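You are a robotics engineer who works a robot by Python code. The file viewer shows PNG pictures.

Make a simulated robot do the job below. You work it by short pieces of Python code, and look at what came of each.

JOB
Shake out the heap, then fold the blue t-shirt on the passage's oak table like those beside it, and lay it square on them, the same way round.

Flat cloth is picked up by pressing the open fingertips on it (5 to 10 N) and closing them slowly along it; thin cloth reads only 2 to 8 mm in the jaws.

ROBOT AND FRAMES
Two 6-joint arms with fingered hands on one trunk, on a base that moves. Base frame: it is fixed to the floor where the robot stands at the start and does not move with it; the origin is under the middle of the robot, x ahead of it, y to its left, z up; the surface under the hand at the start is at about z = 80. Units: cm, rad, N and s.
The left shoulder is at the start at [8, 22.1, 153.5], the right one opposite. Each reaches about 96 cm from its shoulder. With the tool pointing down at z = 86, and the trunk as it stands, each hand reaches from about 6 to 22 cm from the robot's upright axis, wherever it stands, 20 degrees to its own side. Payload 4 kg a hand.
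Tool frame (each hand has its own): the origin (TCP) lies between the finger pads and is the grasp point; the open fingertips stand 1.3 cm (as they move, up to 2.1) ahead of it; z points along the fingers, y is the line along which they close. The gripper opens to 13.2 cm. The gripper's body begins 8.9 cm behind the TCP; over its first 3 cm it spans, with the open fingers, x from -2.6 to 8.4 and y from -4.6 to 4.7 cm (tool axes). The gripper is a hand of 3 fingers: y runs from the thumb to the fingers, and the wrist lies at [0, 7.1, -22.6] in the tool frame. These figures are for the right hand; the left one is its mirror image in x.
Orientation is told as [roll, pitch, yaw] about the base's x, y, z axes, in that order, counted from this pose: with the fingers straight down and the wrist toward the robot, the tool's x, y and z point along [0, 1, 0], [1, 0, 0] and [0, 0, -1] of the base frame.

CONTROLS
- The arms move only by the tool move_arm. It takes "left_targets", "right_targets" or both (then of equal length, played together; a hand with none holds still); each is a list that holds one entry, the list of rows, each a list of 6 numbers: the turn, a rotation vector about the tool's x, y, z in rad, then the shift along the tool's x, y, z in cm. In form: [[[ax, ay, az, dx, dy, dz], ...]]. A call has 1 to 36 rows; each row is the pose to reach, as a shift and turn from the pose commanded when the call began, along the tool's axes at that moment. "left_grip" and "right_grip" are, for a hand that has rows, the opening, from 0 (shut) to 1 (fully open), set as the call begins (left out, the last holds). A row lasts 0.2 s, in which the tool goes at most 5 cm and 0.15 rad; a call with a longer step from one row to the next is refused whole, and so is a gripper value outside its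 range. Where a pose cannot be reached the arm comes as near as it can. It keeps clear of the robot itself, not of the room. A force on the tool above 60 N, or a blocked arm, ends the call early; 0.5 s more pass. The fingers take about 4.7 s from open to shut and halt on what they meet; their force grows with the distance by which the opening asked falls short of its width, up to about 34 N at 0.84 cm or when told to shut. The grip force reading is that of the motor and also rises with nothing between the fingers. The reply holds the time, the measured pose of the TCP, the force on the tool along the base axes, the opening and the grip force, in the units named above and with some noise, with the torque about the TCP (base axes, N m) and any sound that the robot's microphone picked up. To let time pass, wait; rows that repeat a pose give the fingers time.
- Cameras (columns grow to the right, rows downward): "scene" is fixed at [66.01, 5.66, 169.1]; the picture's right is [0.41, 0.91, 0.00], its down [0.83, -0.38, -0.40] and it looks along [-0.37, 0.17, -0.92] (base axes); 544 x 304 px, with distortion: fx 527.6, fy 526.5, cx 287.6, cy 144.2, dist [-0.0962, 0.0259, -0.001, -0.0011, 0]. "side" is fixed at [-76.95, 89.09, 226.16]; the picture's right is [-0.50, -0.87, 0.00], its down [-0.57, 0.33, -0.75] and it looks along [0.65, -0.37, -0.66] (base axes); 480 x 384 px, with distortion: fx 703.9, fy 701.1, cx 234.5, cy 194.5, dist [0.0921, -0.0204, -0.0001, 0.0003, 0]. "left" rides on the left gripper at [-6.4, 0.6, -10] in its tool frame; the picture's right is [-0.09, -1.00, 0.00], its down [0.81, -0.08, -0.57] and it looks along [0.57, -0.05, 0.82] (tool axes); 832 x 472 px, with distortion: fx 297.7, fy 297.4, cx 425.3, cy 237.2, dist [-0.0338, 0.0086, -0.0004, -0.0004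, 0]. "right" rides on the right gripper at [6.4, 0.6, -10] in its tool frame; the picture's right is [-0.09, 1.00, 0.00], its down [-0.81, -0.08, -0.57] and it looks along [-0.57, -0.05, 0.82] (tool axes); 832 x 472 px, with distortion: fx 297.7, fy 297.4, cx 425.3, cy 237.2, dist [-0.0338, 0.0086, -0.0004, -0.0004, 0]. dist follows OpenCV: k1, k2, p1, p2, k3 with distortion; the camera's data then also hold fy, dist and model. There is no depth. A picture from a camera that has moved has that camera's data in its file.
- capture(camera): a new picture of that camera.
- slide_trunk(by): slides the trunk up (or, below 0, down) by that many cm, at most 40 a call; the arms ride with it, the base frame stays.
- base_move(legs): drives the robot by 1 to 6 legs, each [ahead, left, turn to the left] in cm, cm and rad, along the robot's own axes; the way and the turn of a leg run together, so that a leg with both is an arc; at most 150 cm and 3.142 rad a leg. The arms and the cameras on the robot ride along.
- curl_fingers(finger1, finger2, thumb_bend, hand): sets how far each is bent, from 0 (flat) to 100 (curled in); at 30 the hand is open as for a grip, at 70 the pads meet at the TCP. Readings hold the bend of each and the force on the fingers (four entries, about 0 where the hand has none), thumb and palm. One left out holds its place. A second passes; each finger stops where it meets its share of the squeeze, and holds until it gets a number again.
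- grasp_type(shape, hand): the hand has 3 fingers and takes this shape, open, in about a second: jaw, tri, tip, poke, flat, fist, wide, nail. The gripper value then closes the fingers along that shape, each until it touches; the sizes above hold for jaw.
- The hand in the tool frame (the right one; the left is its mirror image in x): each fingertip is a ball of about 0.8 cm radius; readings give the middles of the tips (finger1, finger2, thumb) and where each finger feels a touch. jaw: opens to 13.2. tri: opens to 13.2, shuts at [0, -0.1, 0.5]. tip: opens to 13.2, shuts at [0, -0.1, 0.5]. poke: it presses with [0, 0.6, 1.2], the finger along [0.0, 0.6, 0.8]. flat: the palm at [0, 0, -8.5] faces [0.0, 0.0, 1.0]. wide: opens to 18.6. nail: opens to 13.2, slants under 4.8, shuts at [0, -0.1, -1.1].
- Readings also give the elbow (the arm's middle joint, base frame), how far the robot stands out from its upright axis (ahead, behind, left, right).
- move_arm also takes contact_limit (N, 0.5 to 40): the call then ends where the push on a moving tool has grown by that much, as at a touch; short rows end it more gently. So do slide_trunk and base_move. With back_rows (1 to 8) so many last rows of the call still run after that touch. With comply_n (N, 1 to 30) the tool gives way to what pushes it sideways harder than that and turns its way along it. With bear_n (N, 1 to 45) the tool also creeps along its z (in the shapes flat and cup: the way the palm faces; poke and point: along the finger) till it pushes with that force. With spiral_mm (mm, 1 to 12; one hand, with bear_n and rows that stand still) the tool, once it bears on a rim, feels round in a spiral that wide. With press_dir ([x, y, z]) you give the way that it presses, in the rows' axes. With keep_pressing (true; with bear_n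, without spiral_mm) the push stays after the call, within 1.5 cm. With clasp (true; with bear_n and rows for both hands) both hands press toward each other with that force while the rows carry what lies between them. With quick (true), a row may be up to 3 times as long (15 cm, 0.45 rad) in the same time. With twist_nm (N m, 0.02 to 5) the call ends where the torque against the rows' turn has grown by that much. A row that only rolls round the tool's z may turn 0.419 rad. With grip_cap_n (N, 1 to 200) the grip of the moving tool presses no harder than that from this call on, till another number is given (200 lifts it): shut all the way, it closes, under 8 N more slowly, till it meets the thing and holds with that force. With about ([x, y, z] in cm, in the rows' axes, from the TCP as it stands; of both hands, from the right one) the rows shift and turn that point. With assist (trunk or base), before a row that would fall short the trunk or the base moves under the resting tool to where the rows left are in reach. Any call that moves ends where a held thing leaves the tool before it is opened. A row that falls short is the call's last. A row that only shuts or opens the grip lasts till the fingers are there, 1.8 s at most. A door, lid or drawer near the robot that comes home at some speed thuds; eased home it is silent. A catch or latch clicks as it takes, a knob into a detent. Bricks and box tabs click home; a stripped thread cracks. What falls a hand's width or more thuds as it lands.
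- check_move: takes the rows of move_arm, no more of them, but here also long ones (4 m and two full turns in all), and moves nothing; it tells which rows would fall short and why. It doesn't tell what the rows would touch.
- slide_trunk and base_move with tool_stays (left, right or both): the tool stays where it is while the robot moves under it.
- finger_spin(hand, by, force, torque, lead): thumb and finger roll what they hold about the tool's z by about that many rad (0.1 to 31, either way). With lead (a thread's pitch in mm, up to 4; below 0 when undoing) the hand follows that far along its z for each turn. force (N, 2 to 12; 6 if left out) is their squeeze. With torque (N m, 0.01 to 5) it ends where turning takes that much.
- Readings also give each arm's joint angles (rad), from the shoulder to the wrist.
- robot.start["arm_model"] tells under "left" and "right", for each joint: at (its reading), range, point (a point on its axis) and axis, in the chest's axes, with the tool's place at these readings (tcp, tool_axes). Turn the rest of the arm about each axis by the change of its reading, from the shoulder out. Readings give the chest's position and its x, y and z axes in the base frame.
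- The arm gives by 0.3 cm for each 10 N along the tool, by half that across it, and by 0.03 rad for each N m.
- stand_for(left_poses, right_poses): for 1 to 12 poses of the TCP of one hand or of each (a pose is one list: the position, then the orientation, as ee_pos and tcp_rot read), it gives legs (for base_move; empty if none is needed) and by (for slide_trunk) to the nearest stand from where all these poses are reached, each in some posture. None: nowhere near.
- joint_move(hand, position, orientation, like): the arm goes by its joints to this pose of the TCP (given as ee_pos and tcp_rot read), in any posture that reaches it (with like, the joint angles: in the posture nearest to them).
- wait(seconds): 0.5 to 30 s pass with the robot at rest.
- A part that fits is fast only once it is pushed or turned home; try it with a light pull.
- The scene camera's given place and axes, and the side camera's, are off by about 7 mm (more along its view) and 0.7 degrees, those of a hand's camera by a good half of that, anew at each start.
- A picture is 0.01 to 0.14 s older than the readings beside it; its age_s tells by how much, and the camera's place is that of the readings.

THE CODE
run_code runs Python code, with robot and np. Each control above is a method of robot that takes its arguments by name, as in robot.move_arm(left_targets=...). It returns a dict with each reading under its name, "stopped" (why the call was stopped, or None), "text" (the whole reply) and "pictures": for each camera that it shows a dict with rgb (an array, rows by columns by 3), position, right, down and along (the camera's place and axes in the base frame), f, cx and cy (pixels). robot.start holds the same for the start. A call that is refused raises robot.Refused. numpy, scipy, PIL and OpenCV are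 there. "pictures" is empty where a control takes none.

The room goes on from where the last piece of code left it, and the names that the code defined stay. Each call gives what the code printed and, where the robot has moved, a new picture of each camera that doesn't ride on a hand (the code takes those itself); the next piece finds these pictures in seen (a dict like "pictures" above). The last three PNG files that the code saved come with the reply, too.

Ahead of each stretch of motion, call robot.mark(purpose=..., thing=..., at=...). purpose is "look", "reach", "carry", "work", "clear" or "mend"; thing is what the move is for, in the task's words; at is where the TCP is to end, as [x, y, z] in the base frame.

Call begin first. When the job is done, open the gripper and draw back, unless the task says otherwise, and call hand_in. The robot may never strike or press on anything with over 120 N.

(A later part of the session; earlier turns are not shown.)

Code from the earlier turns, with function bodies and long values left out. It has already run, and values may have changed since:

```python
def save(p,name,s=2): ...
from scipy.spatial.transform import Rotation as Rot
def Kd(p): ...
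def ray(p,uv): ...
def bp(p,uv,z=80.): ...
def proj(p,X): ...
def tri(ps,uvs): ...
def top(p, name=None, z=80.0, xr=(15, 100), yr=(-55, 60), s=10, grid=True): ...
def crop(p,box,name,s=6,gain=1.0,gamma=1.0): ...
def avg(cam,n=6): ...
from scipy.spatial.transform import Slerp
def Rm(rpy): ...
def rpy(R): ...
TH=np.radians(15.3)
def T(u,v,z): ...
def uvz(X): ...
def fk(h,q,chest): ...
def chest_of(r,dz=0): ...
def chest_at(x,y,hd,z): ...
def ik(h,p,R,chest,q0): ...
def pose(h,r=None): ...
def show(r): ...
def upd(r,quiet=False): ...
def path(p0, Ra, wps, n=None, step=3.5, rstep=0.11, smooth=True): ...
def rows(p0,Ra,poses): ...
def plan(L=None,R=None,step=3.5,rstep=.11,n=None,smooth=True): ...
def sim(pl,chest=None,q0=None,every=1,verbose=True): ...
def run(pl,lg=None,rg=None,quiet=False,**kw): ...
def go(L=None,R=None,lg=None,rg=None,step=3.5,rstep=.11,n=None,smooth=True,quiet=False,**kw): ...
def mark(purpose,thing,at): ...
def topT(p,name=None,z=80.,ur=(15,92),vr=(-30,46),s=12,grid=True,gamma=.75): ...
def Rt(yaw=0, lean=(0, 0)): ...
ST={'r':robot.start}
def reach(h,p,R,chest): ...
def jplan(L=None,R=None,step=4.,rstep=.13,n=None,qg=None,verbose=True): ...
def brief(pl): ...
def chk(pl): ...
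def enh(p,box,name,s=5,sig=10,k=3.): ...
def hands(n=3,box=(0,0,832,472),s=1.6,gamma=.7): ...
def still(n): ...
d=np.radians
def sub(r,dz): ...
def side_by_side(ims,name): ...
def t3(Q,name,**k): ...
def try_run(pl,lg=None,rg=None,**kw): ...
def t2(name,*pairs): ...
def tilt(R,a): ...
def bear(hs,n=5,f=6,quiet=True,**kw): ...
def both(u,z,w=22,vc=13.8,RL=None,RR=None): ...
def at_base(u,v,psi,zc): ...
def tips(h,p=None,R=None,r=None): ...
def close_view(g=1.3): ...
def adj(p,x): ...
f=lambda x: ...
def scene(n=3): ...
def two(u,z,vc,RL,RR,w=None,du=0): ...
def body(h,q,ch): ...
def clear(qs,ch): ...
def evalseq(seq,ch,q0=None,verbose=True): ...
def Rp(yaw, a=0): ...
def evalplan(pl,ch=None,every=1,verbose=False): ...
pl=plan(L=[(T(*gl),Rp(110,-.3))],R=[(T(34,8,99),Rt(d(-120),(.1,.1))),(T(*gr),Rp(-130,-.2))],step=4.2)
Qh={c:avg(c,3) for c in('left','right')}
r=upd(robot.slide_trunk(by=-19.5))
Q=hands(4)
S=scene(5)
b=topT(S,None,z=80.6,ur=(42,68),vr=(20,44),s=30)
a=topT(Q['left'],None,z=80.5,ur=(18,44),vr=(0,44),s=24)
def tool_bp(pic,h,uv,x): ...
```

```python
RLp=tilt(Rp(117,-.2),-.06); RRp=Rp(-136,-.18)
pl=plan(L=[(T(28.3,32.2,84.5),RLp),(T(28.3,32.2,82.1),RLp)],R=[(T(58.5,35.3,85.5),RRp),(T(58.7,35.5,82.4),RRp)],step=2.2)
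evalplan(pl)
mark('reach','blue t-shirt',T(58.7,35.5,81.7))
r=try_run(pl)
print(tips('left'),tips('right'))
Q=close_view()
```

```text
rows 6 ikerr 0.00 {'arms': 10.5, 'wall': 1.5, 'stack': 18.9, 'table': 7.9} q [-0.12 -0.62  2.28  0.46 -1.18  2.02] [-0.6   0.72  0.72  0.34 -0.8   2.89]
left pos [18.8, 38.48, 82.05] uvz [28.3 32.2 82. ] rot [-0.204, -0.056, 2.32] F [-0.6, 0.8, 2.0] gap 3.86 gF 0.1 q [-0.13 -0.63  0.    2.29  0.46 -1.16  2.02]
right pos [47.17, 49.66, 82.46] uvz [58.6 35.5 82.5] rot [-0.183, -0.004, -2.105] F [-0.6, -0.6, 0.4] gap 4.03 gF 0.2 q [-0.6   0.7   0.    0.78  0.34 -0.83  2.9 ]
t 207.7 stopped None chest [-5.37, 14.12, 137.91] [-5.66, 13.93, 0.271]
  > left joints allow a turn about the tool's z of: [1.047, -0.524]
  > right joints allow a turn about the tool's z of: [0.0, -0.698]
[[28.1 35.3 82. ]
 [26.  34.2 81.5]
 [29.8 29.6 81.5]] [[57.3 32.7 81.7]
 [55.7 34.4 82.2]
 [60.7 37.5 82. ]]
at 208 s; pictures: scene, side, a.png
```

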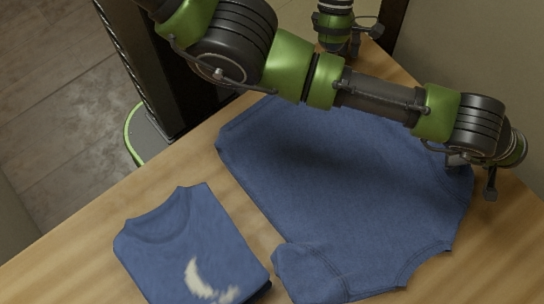

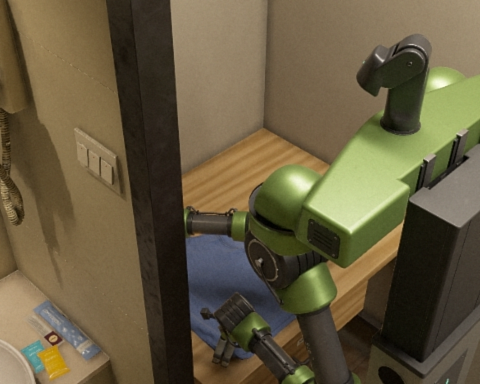

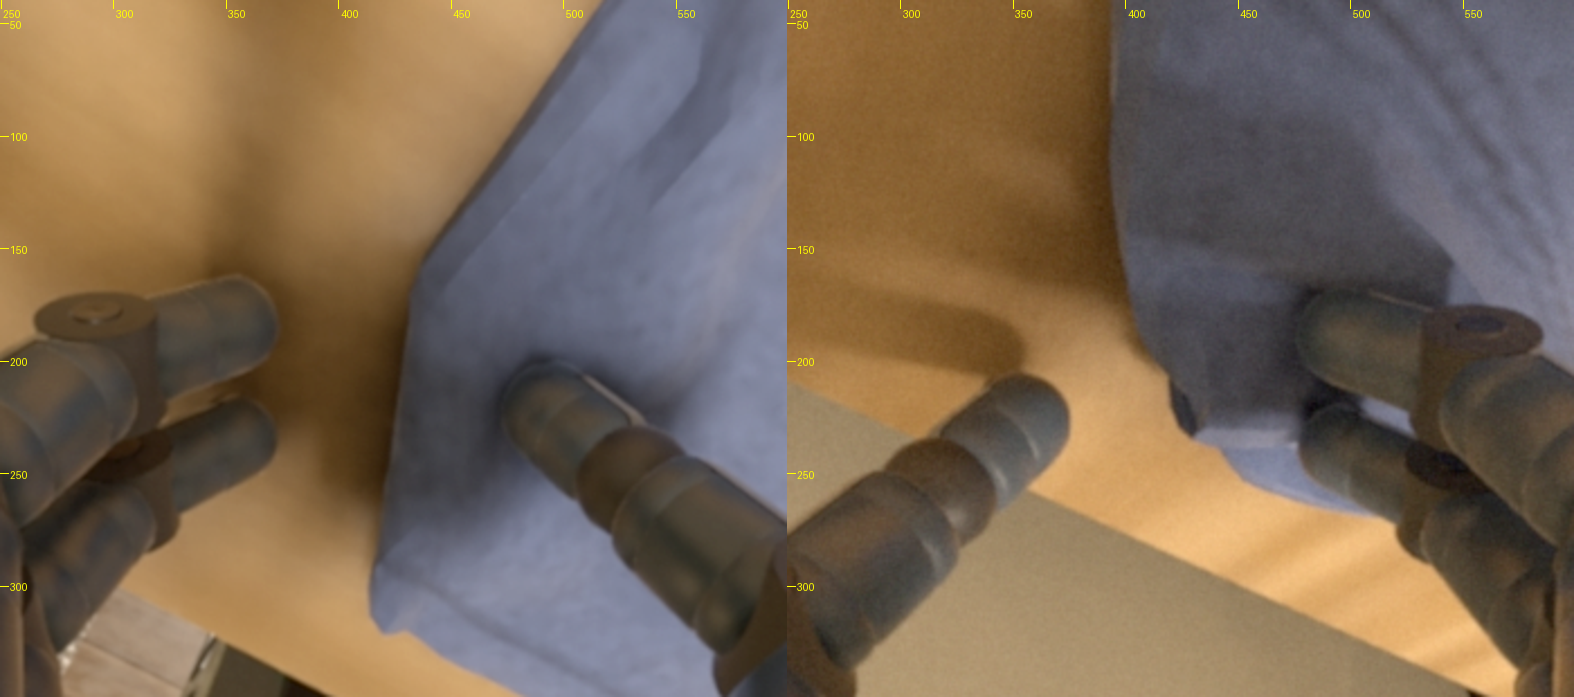

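```python
bear(['left','right'],6,6,quiet=False)
r=bear(['left','right'],2,6,quiet=False,left_grip=0,right_grip=0)
S=scene(4); Q=close_view()
topT(S,'b.png',z=80.5,ur=(15,75),vr=(-10,44),s=16)
```

```text
left pos [18.82, 38.58, 81.74] uvz [28.3 32.2 81.7] rot [-0.204, -0.056, 2.318] F [-1.2, 0.4, 4.2] gap 3.89 gF 0.0 q [-0.12 -0.63  0.    2.28  0.46 -1.15  2.  ]
right pos [47.1, 49.72, 81.85] uvz [58.6 35.5 81.8] rot [-0.181, -0.004, -2.105] F [0.0, -1.3, 5.1] gap 4.06 gF 0.1 q [-0.61  0.71  0.    0.74  0.34 -0.8   2.89]
t 209.0 stopped None chest [-5.42, 14.07, 137.92] [-5.66, 13.93, 0.271]
  > left joints allow a turn about the tool's z of: [1.047, -0.524]
  > right joints allow a turn about the tool's z of: [0.0, -0.698]
left pos [18.82, 38.61, 81.76] uvz [28.3 32.3 81.8] rot [-0.204, -0.058, 2.32] F [-1.2, 1.5, 5.1] gap 0.0 gF 18.5 q [-0.12 -0.63  0.    2.28  0.46 -1.16  2.01]
right pos [47.1, 49.74, 81.77] uvz [58.6 35.5 81.8] rot [-0.183, -0.004, -2.105] F [-1.9, -0.8, 3.8] gap 0.0 gF 18.1 q [-0.61  0.71  0.    0.74  0.34 -0.8   2.89]
t 211.6 stopped None chest [-5.44, 14.07, 137.91] [-5.66, 13.93, 0.271]
  > left joints allow a turn about the tool's z of: [1.047, -0.524]
  > right joints allow a turn about the tool's z of: [0.0, -0.698]
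at 212 s; pictures: scene, side, a.png, b.png
```

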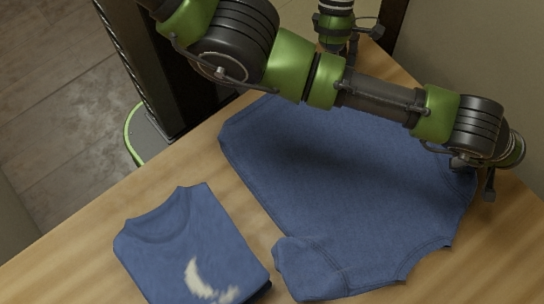

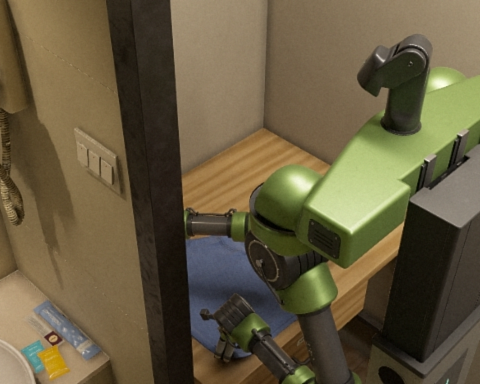

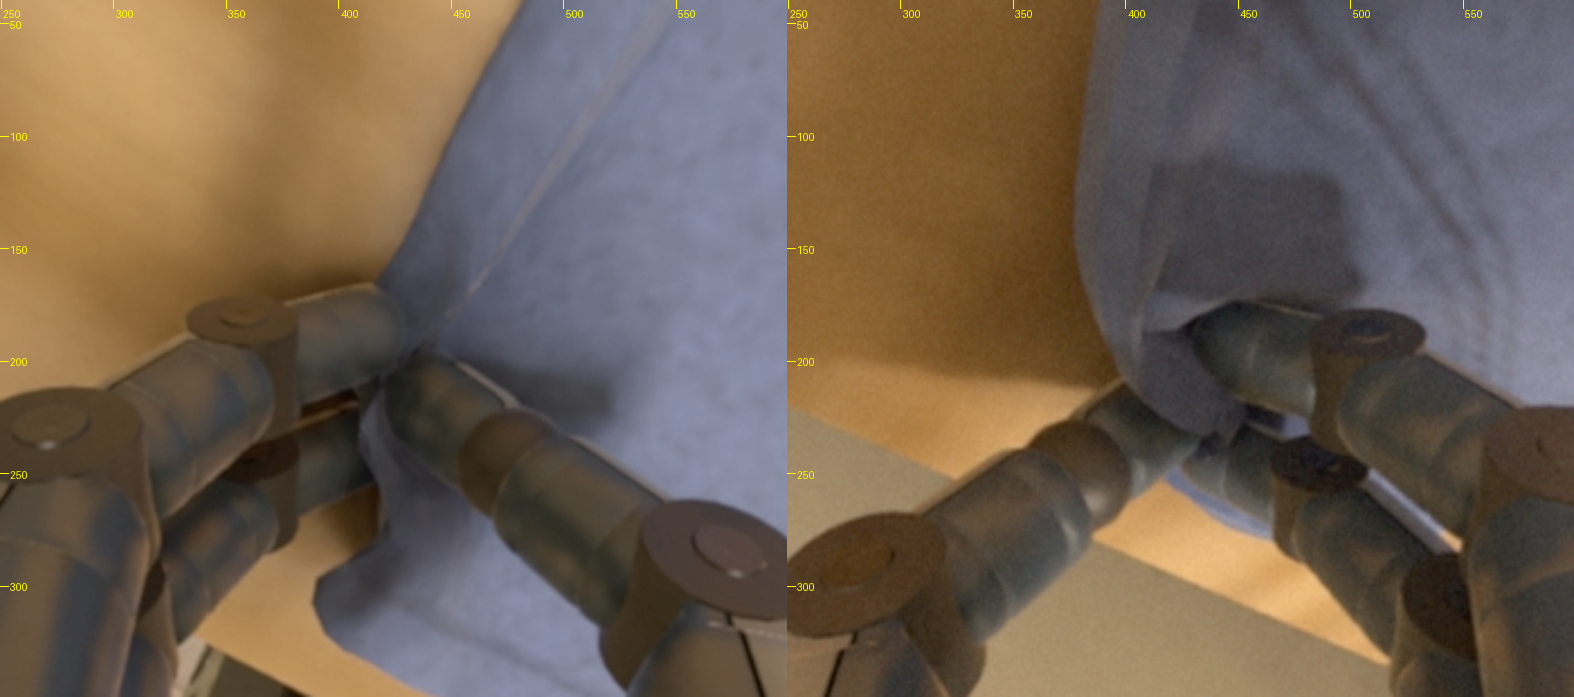

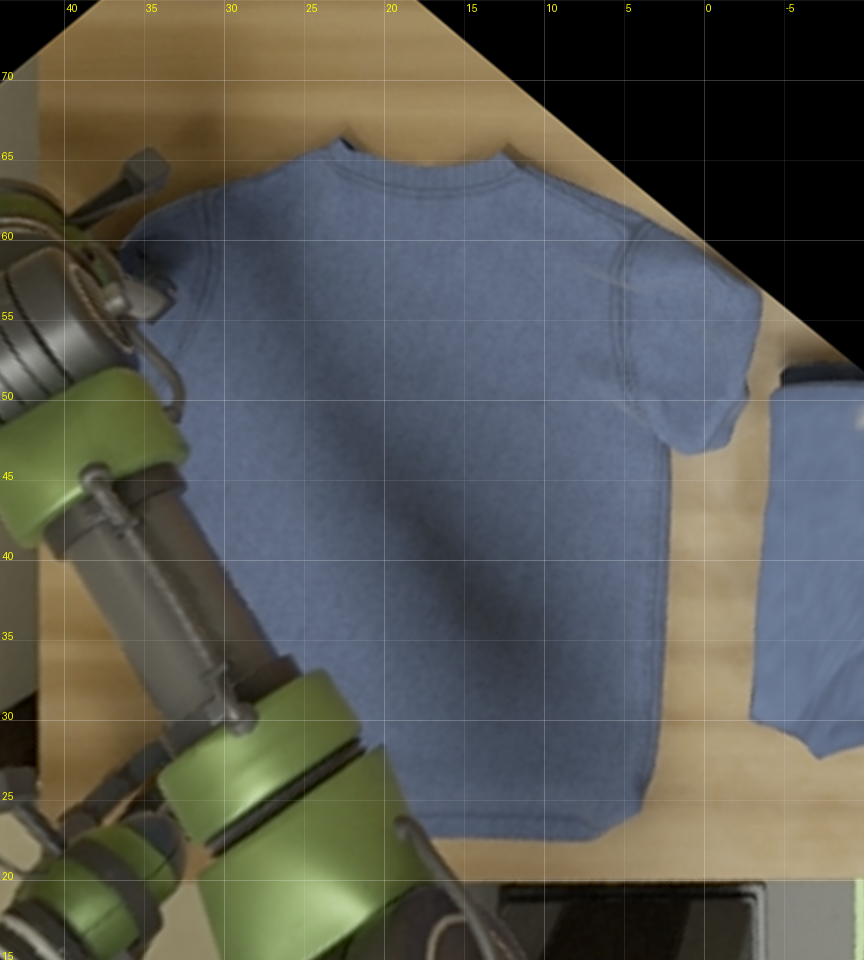

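```python
Lw=[(T(28.3,31.2,84.2),Rt(d(110),(.12,.12))),(T(28.3,27.8,85.8),Rt(d(98),(.08,.3))),(T(28.3,25.0,85.0),Rt(d(88),(.04,.45))),(T(28.3,23.2,83.3),Rt(d(80),(0,.55)))]
Rw=[(T(58.6,33.4,86.3),Rt(d(-126),(-.05,.2))),(T(58.6,27.2,89.2),Rt(d(-108),(0,.3))),(T(58.6,21.8,87.6),Rt(d(-92),(0,.42))),(T(58.6,18.5,83.6),Rt(d(-80),(0,.5)))]
o=evalseq([{'left':a,'right':b} for a,b in zip(Lw,Rw)],chest_of(ST['r']))
def sync(Lw,Rw,k):
    # both hands pass their waypoints together, k rows per leg
    from scipy.interpolate import PchipInterpolator,CubicSpline
    out={}
    for h,w in(('left',Lw),('right',Rw)):
        if w is None: continue
        p0,R0=pose(h); P=np.array([p0]+[a for a,b in w]); Rs=Rot.from_matrix([R0]+[b for a,b in w]); s=np.arange(len(P))
        ks=k if isinstance(k,list) else [k]*len(w)
        t=np.concatenate([i+np.arange(1,n+1)/n for i,n in enumerate(ks)])
        f=PchipInterpolator(s,P); out[h]=list(zip(f(t),Slerp(s,Rs)(t).as_matrix()))
    return out
pl=sync(Lw,Rw,4); evalplan(pl); chk(pl)
```

```text
{'l': 0.0, 'r': 0.0} {'arms': 11.1, 'wall': 1.5, 'stack': 17.2, 'table': 10.0} [-0.11 -0.57  2.32  0.51 -1.36  1.97] [-0.55  0.58  1.06  0.5  -0.94  2.66]
{'l': 0.0, 'r': 0.0} {'arms': 9.6, 'wall': 7.7, 'stack': 13.7, 'table': 11.3} [-0.44 -0.43  2.31  0.29 -1.57  2.15] [-0.4   0.47  1.28  0.81 -1.17  2.22]
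{'l': 0.0, 'r': 0.0} {'arms': 8.8, 'wall': 10.3, 'stack': 10.9, 'table': 9.9} [-0.62 -0.29  2.18  0.2  -1.74  2.19] [-0.25  0.44  1.22  1.08 -1.37  1.8 ]
{'l': 0.0, 'r': 0.0} {'arms': 7.8, 'wall': 10.5, 'stack': 9.4, 'table': 7.7} [-0.7  -0.19  2.03  0.19 -1.84  2.17] [-0.16  0.48  1.01  1.2  -1.5   1.42]
rows 16 ikerr 0.00 {'arms': 7.8, 'wall': 1.4, 'stack': 9.4, 'table': 7.7} q [-0.7  -0.19  2.03  0.19 -1.84  2.17] [-0.16  0.48  1.01  1.2  -1.5   1.42]
every row is in reach
at 212 s; pictures: scene, side
```

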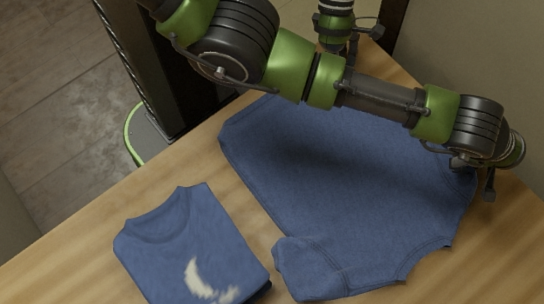

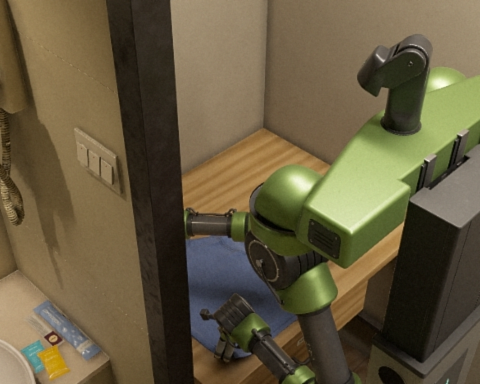

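```python
mark('work','blue t-shirt',T(58.6,18.5,83.6))
r=run({h:v[:11] for h,v in pl.items()})
S=scene(4); Q=hands(3,s=1.3)
topT(S,'c.png',z=80.5,ur=(15,75),vr=(-10,44),s=16)
```

```text
left pos [20.59, 32.12, 85.11] uvz [28.3 25.5 85.1] rot [-0.051, -0.412, 1.859] F [0.8, 0.4, 1.5] gap 0.0 gF 8.8 q [-0.6  -0.33  0.    2.23  0.21 -1.7   2.21]
right pos [50.32, 37.51, 87.97] uvz [58.4 22.9 88. ] rot [-0.037, 0.387, -1.417] F [-1.1, -0.2, 1.3] gap 0.0 gF 17.9 q [-0.28  0.42  0.    1.3   1.02 -1.32  1.91]
t 214.5 stopped None chest [-5.29, 14.04, 137.91] [-5.66, 13.93, 0.271]
  > left joints allow a turn about the tool's z of: [0.349, -0.698]
  > right joints allow a turn about the tool's z of: [0.873, -1.396]
at 215 s; pictures: scene, side, a.png, b.png, c.png
```

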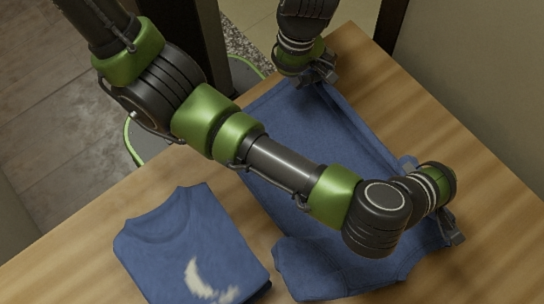

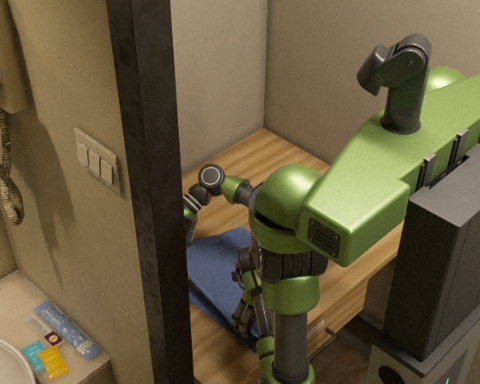

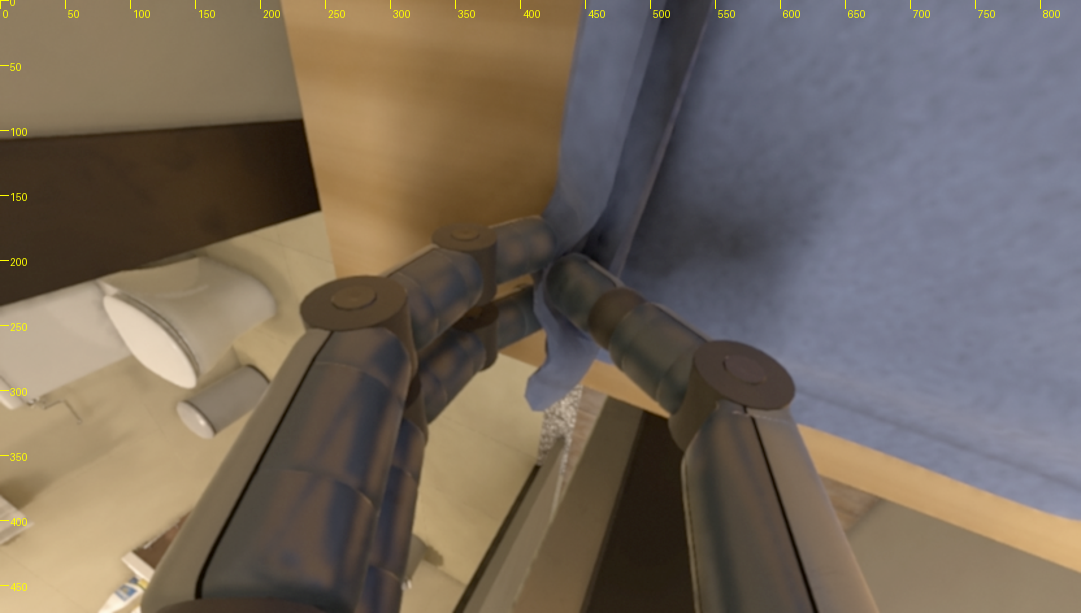

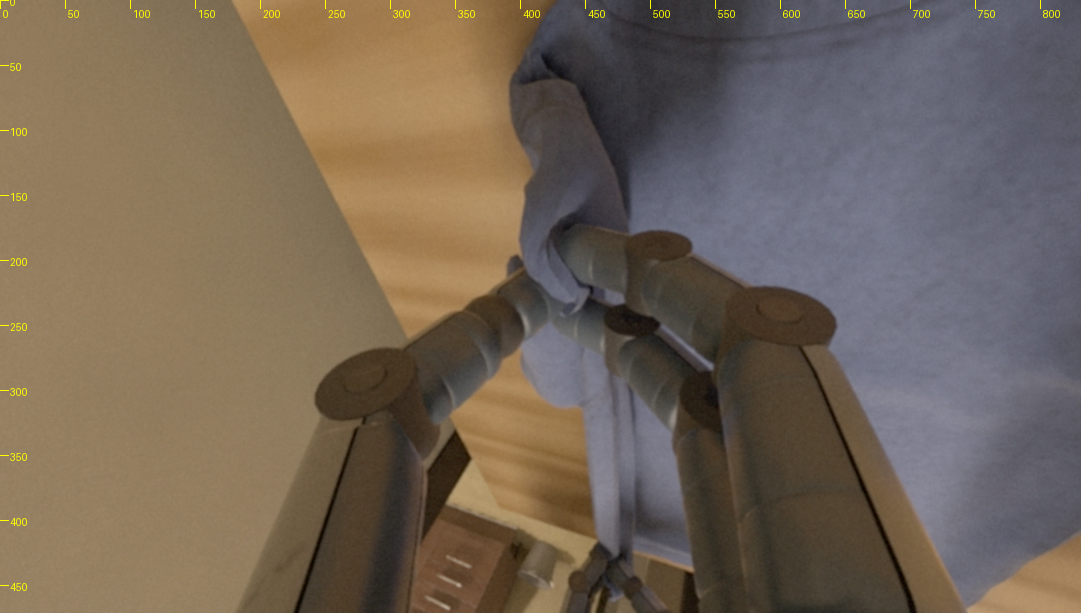

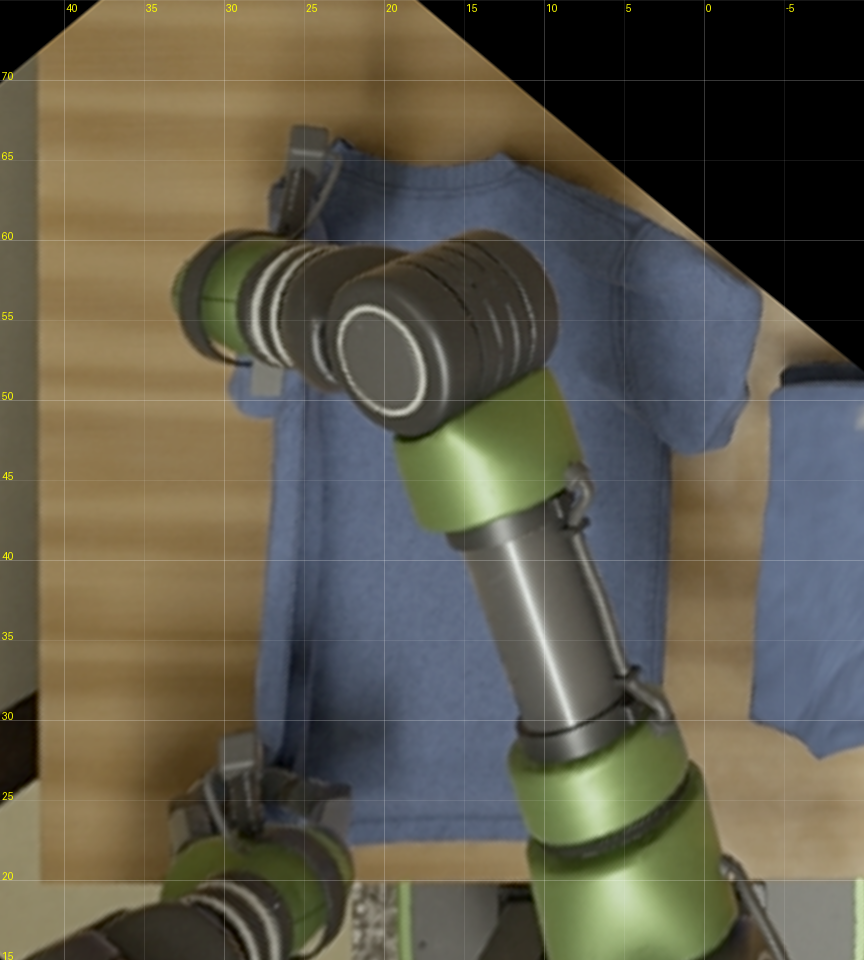

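```python
Q={c:avg(c,8) for c in('left','right')}
crop(Q['left'],(370,0,590,330),'a.png',3.5,gamma=.65,gain=1.25)
crop(Q['right'],(360,0,560,472),'b.png',3,gamma=.65,gain=1.25)
S=scene(10); crop(S,(280,50,480,270),'c.png',5.5,gamma=.6)
print(uvz(Q['left']['position']),uvz(Q['right']['position']))
```

```text
[34.3 22.1 94.8] [64.7 18.  96.8]
at 215 s; pictures: a.png, b.png, c.png
```

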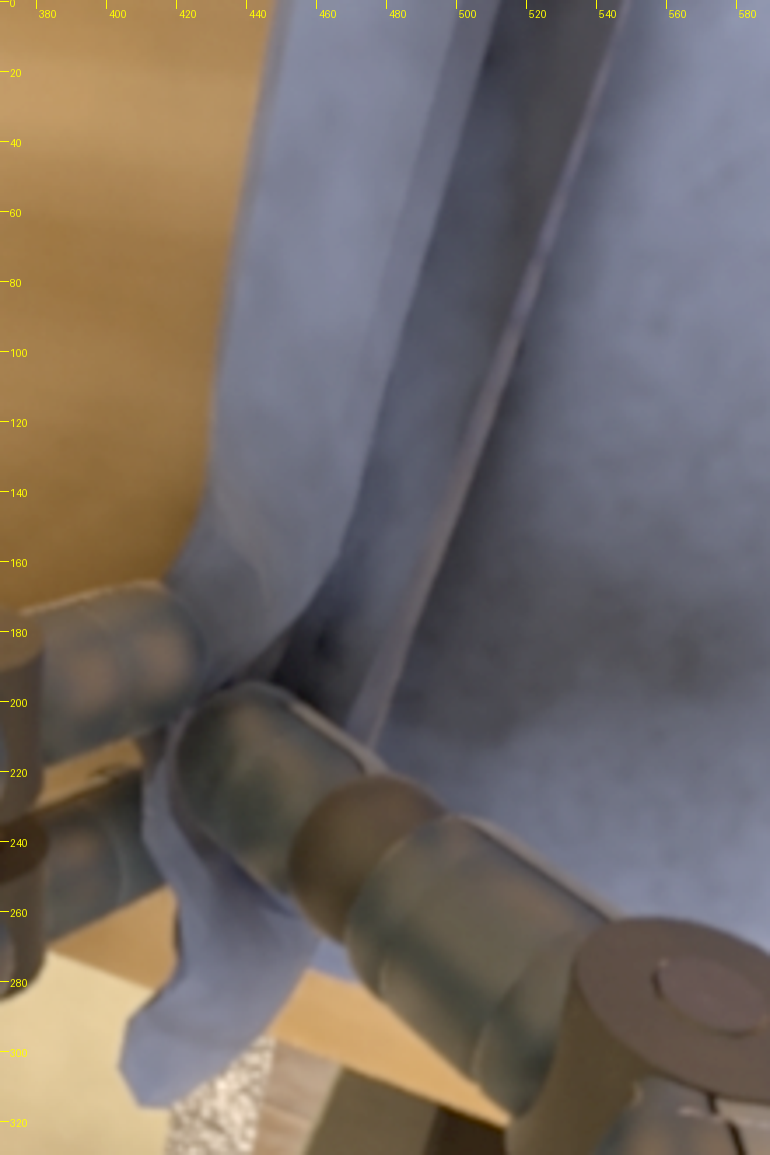

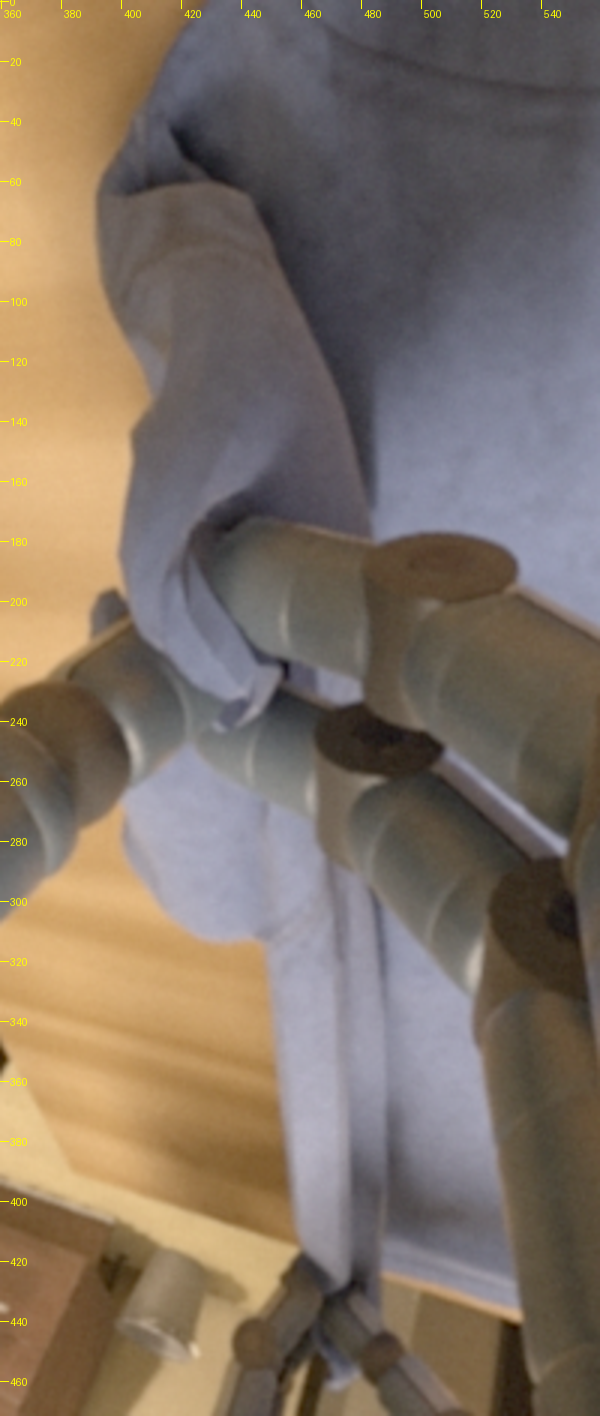

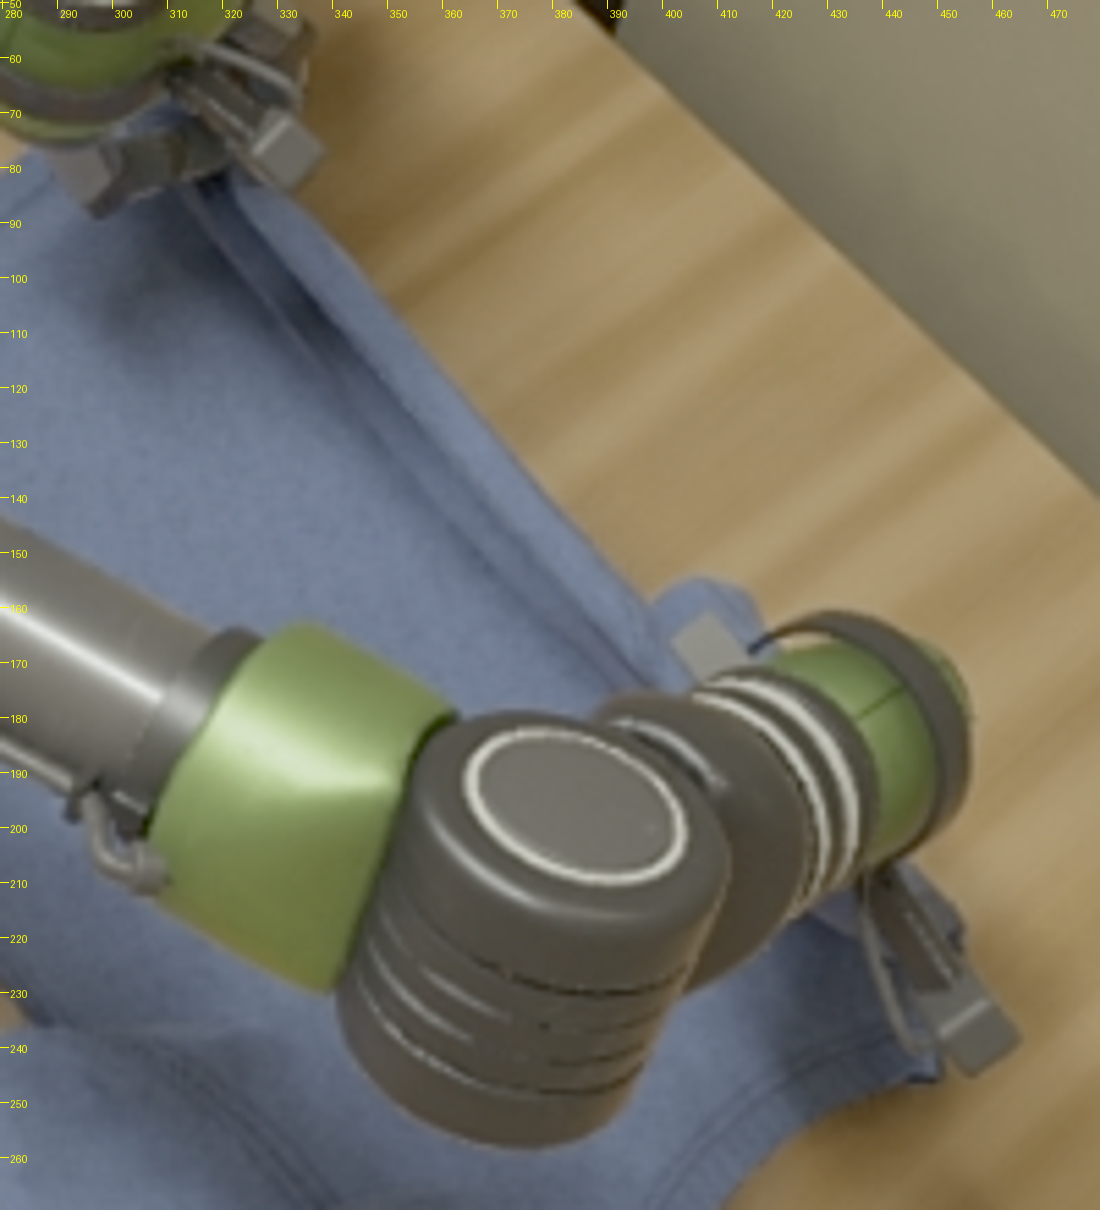

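```python
def ray_t(p,uv):
    r=ray(p,uv); o=uvz(p['position']); Rz=np.array([[np.cos(TH),np.sin(TH),0],[-np.sin(TH),np.cos(TH),0],[0,0,1]])
    return Rz@p['position'],r@Rz.T
def line_vz(p,uvs,u,z):
    X=np.array([np.array([[np.cos(TH),np.sin(TH),0],[-np.sin(TH),np.cos(TH),0],[0,0,1]])@x for x in bp(p,uvs,z)]); i=np.argsort(X[:,0]); return np.interp(u,X[i,0],X[i,1]),X[i,0][[0,-1]].round(0)
L_={'A':[(449,0),(436,70),(428,140)],'B':[(512,0),(488,70),(470,140)],'C':[(548,0),(522,70),(496,140),(477,205)]}
R_={'A':[(449,315),(453,360),(458,405)],'B':[(473,315),(475,360),(476,420)],'C':[(486,315),(488,360),(488,410)]}
S_={'A':[(343,96),(370,127),(398,159)],'B':[(330,100),(360,135),(390,165)],'C':[(322,100),(355,137),(390,171)]}
for k in 'ABC':
    print(k)
    for z in(80.5,81.5,82.5,83.5,84.5):
        print(z,[ (round(line_vz(p,l[k],34,z)[0],2),line_vz(p,l[k],34,z)[1]) for p,l in((Q['left'],L_),(Q['right'],R_),(S,S_))])
QQ={'right':Q['right'],'scene':S}
t3(QQ,'sleeve corner',right=(425,312),scene=(407,155)); t3(QQ,'underarm',right=(448,312),scene=(398,160))
```

```text
A
80.5 [(np.float64(27.61), array([30., 36.])), (np.float64(27.87), array([24., 43.])), (np.float64(27.96), array([33., 49.]))]
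81.5 [(np.float64(27.23), array([31., 36.])), (np.float64(27.42), array([27., 44.])), (np.float64(27.53), array([33., 49.]))]
82.5 [(np.float64(26.84), array([31., 36.])), (np.float64(26.98), array([29., 46.])), (np.float64(27.11), array([33., 49.]))]
83.5 [(np.float64(26.46), array([31., 36.])), (np.float64(26.54), array([32., 47.])), (np.float64(26.68), array([34., 49.]))]
84.5 [(np.float64(26.07), array([32., 36.])), (np.float64(26.07), array([34., 48.])), (np.float64(26.25), array([34., 50.]))]
B
80.5 [(np.float64(25.27), array([31., 36.])), (np.float64(25.4), array([22., 44.])), (np.float64(25.38), array([32., 49.]))]
81.5 [(np.float64(25.05), array([31., 36.])), (np.float64(25.12), array([24., 45.])), (np.float64(24.98), array([32., 49.]))]
82.5 [(np.float64(24.83), array([31., 36.])), (np.float64(24.84), array([27., 46.])), (np.float64(24.58), array([32., 49.]))]
83.5 [(np.float64(24.61), array([32., 36.])), (np.float64(24.56), array([29., 48.])), (np.float64(24.18), array([33., 49.]))]
84.5 [(np.float64(24.39), array([32., 36.])), (np.float64(24.28), array([32., 49.])), (np.float64(23.79), array([33., 50.]))]
C
80.5 [(np.float64(23.9), array([28., 36.])), (np.float64(24.0), array([26., 44.])), (np.float64(24.2), array([31., 50.]))]
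81.5 [(np.float64(23.78), array([28., 36.])), (np.float64(23.77), array([28., 45.])), (np.float64(23.81), array([31., 50.]))]
82.5 [(np.float64(23.65), array([29., 36.])), (np.float64(23.54), array([30., 47.])), (np.float64(23.42), array([31., 50.]))]
83.5 [(np.float64(23.53), array([29., 36.])), (np.float64(23.32), array([33., 48.])), (np.float64(23.02), array([32., 50.]))]
84.5 [(np.float64(23.4), array([30., 36.])), (np.float64(23.0), array([35., 49.])), (np.float64(22.63), array([32., 50.]))]
sleeve corner [50.3 25.9 86.2] [0.36, 0.36]
underarm [49.9 24.5 85.6] [0.22, 0.22]
at 215 s; pictures: none, as the robot has not moved
```

```python
pl=sync([(T(28.1,22.7,84.0),Rt(d(82),(0,.6)))],[(T(58.8,17.6,85.8),Rt(d(-82),(0,.55)))],5)
r=try_run(pl)
S=scene(5); Q={c:avg(c,5) for c in('left','right')}
side_by_side([crop(Q['left'],(300,0,620,400),None,2.4,gamma=.65,gain=1.25),crop(Q['right'],(280,0,620,472),None,2.2,gamma=.65,gain=1.25)],'a.png')
topT(S,'c.png',z=80.8,ur=(15,75),vr=(-10,44),s=16)
```

```text
left pos [21.15, 29.26, 84.05] uvz [28.1 22.6 84. ] rot [0.096, -0.592, 1.667] F [2.5, 0.6, 0.3] gap 0.0 gF 15.0 q [-0.76 -0.17  0.    2.04  0.13 -1.87  2.25]
right pos [52.1, 32.43, 85.74] uvz [58.8 17.5 85.7] rot [0.082, 0.548, -1.145] F [-2.1, -0.8, 1.9] gap 0.0 gF 17.8 q [-0.13  0.44  0.    1.12  1.25 -1.53  1.49]
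t 216.1 stopped None chest [-5.26, 14.0, 137.91] [-5.66, 13.93, 0.271]
  > left joints allow a turn about the tool's z of: [0.175, -0.698]
  > right joints allow a turn about the tool's z of: [1.222, -1.047]
at 216 s; pictures: scene, side, a.png, c.png
```

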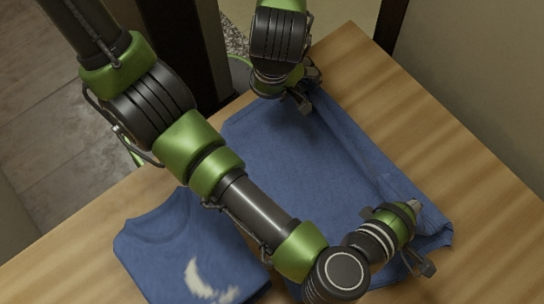

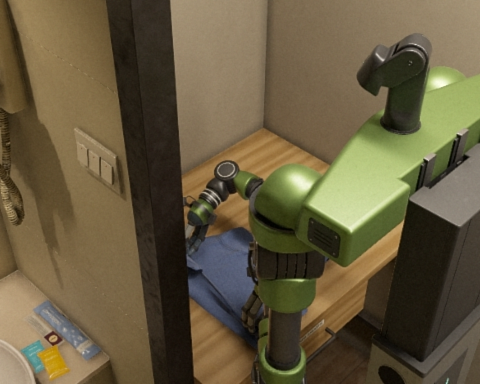

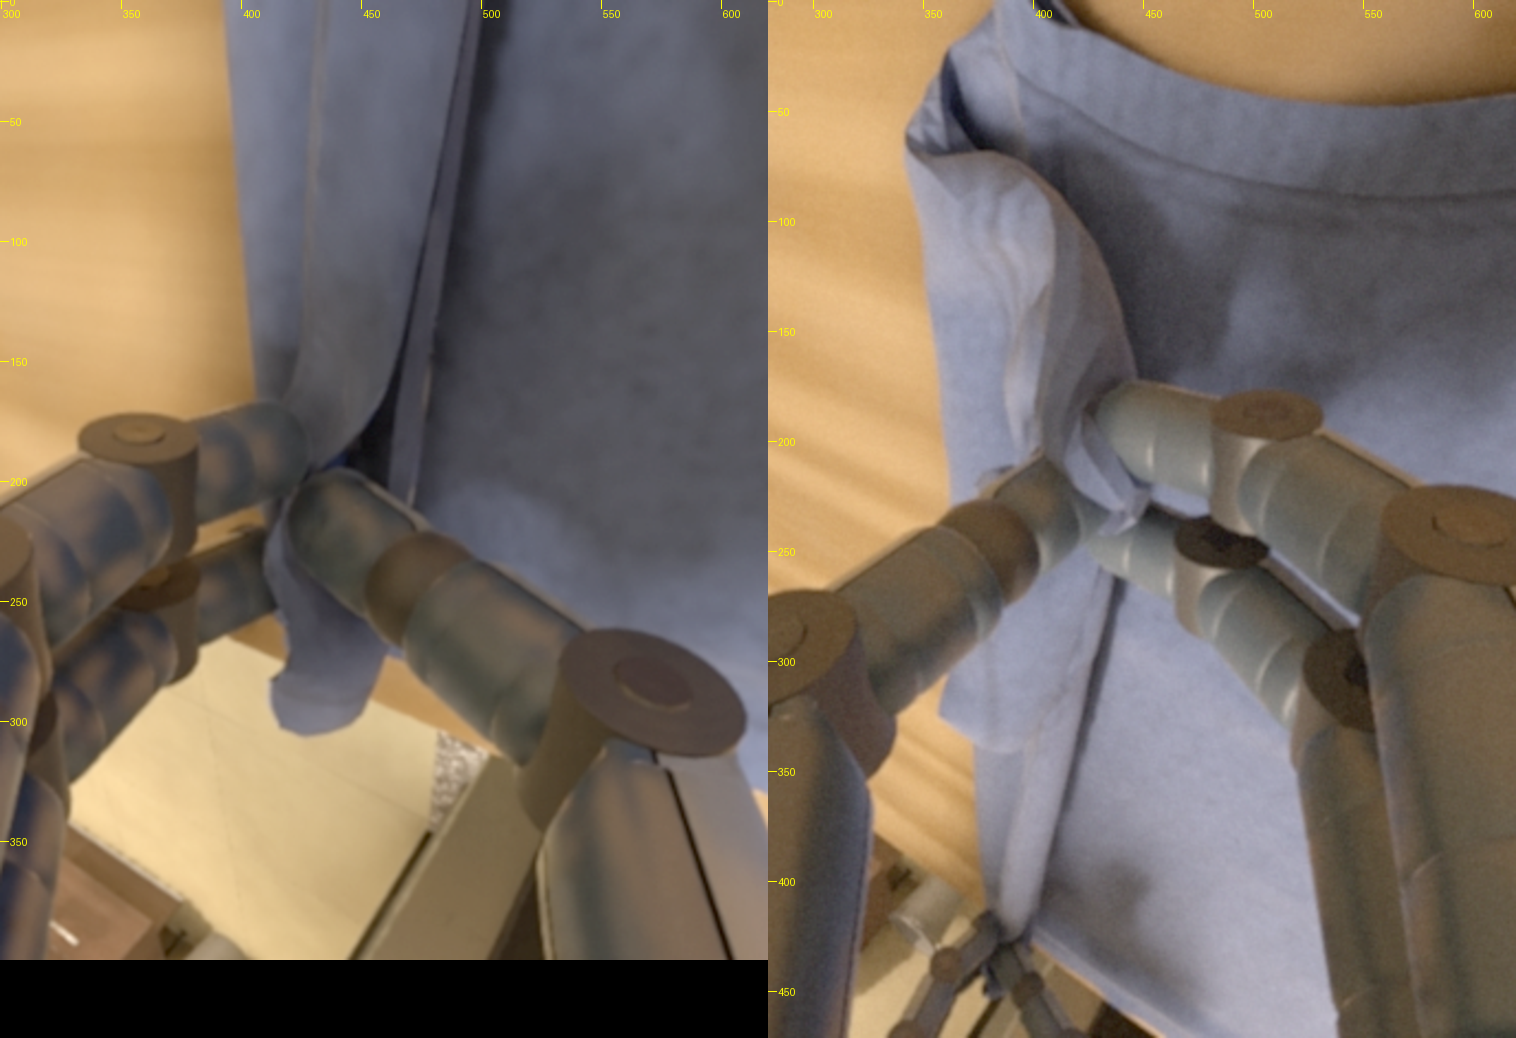

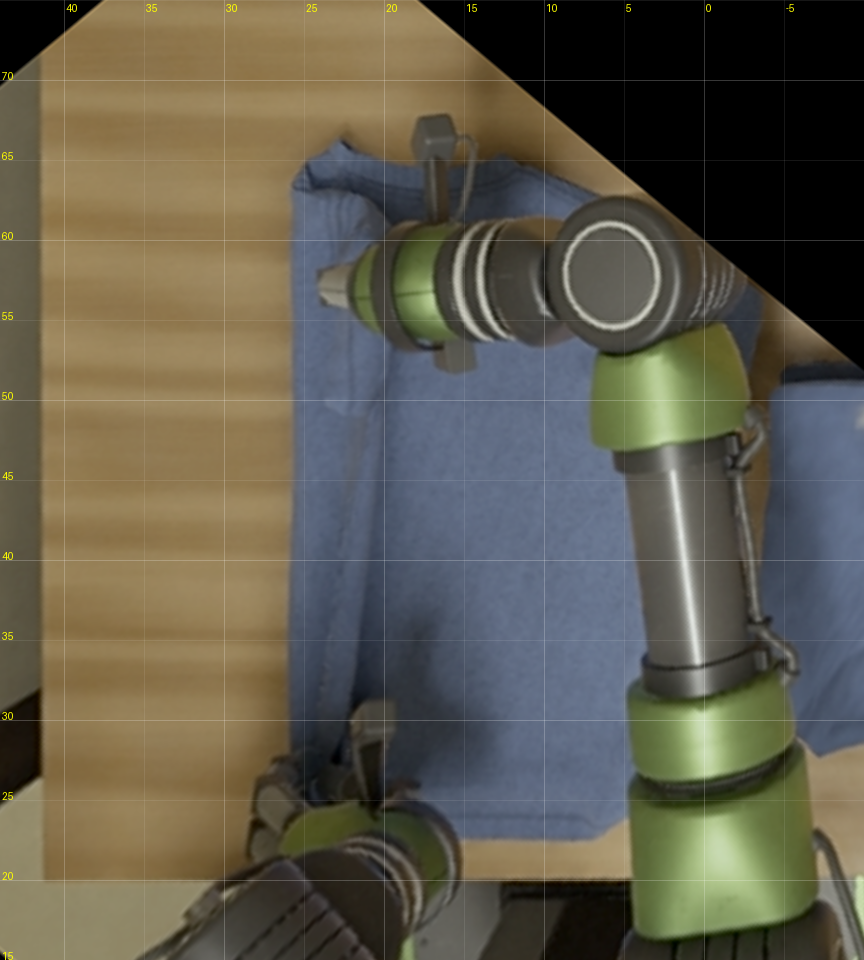

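```python
pl=sync([(T(28.3,24.0,83.2),Rt(d(82),(0,.6)))],[(T(58.6,17.7,83.5),Rt(d(-82),(0,.55)))],4)
r=try_run(pl)
S=scene(5); Q={c:avg(c,5) for c in('left','right')}
side_by_side([crop(Q['left'],(300,0,620,400),None,2.4,gamma=.65,gain=1.25),crop(Q['right'],(280,0,620,472),None,2.2,gamma=.65,gain=1.25)],'a.png')
topT(S,'c.png',z=80.8,ur=(15,75),vr=(-10,44),s=16)
```

```text
left pos [20.92, 30.59, 83.16] uvz [28.3 24.  83.2] rot [0.096, -0.592, 1.667] F [2.8, -0.3, 0.7] gap 0.0 gF 17.9 q [-0.72 -0.2   0.    2.04  0.13 -1.84  2.21]
right pos [51.89, 32.59, 83.51] uvz [58.7 17.7 83.5] rot [0.091, 0.546, -1.14] F [-1.6, -1.0, 2.6] gap 0.0 gF 17.8 q [-0.13  0.45  0.    1.04  1.25 -1.5   1.42]
t 217.6 stopped None chest [-5.27, 14.0, 137.91] [-5.66, 13.93, 0.271]
  > left joints allow a turn about the tool's z of: [0.175, -0.698]
  > right joints allow a turn about the tool's z of: [1.222, -1.396]
at 218 s; pictures: scene, side, a.png, c.png
```

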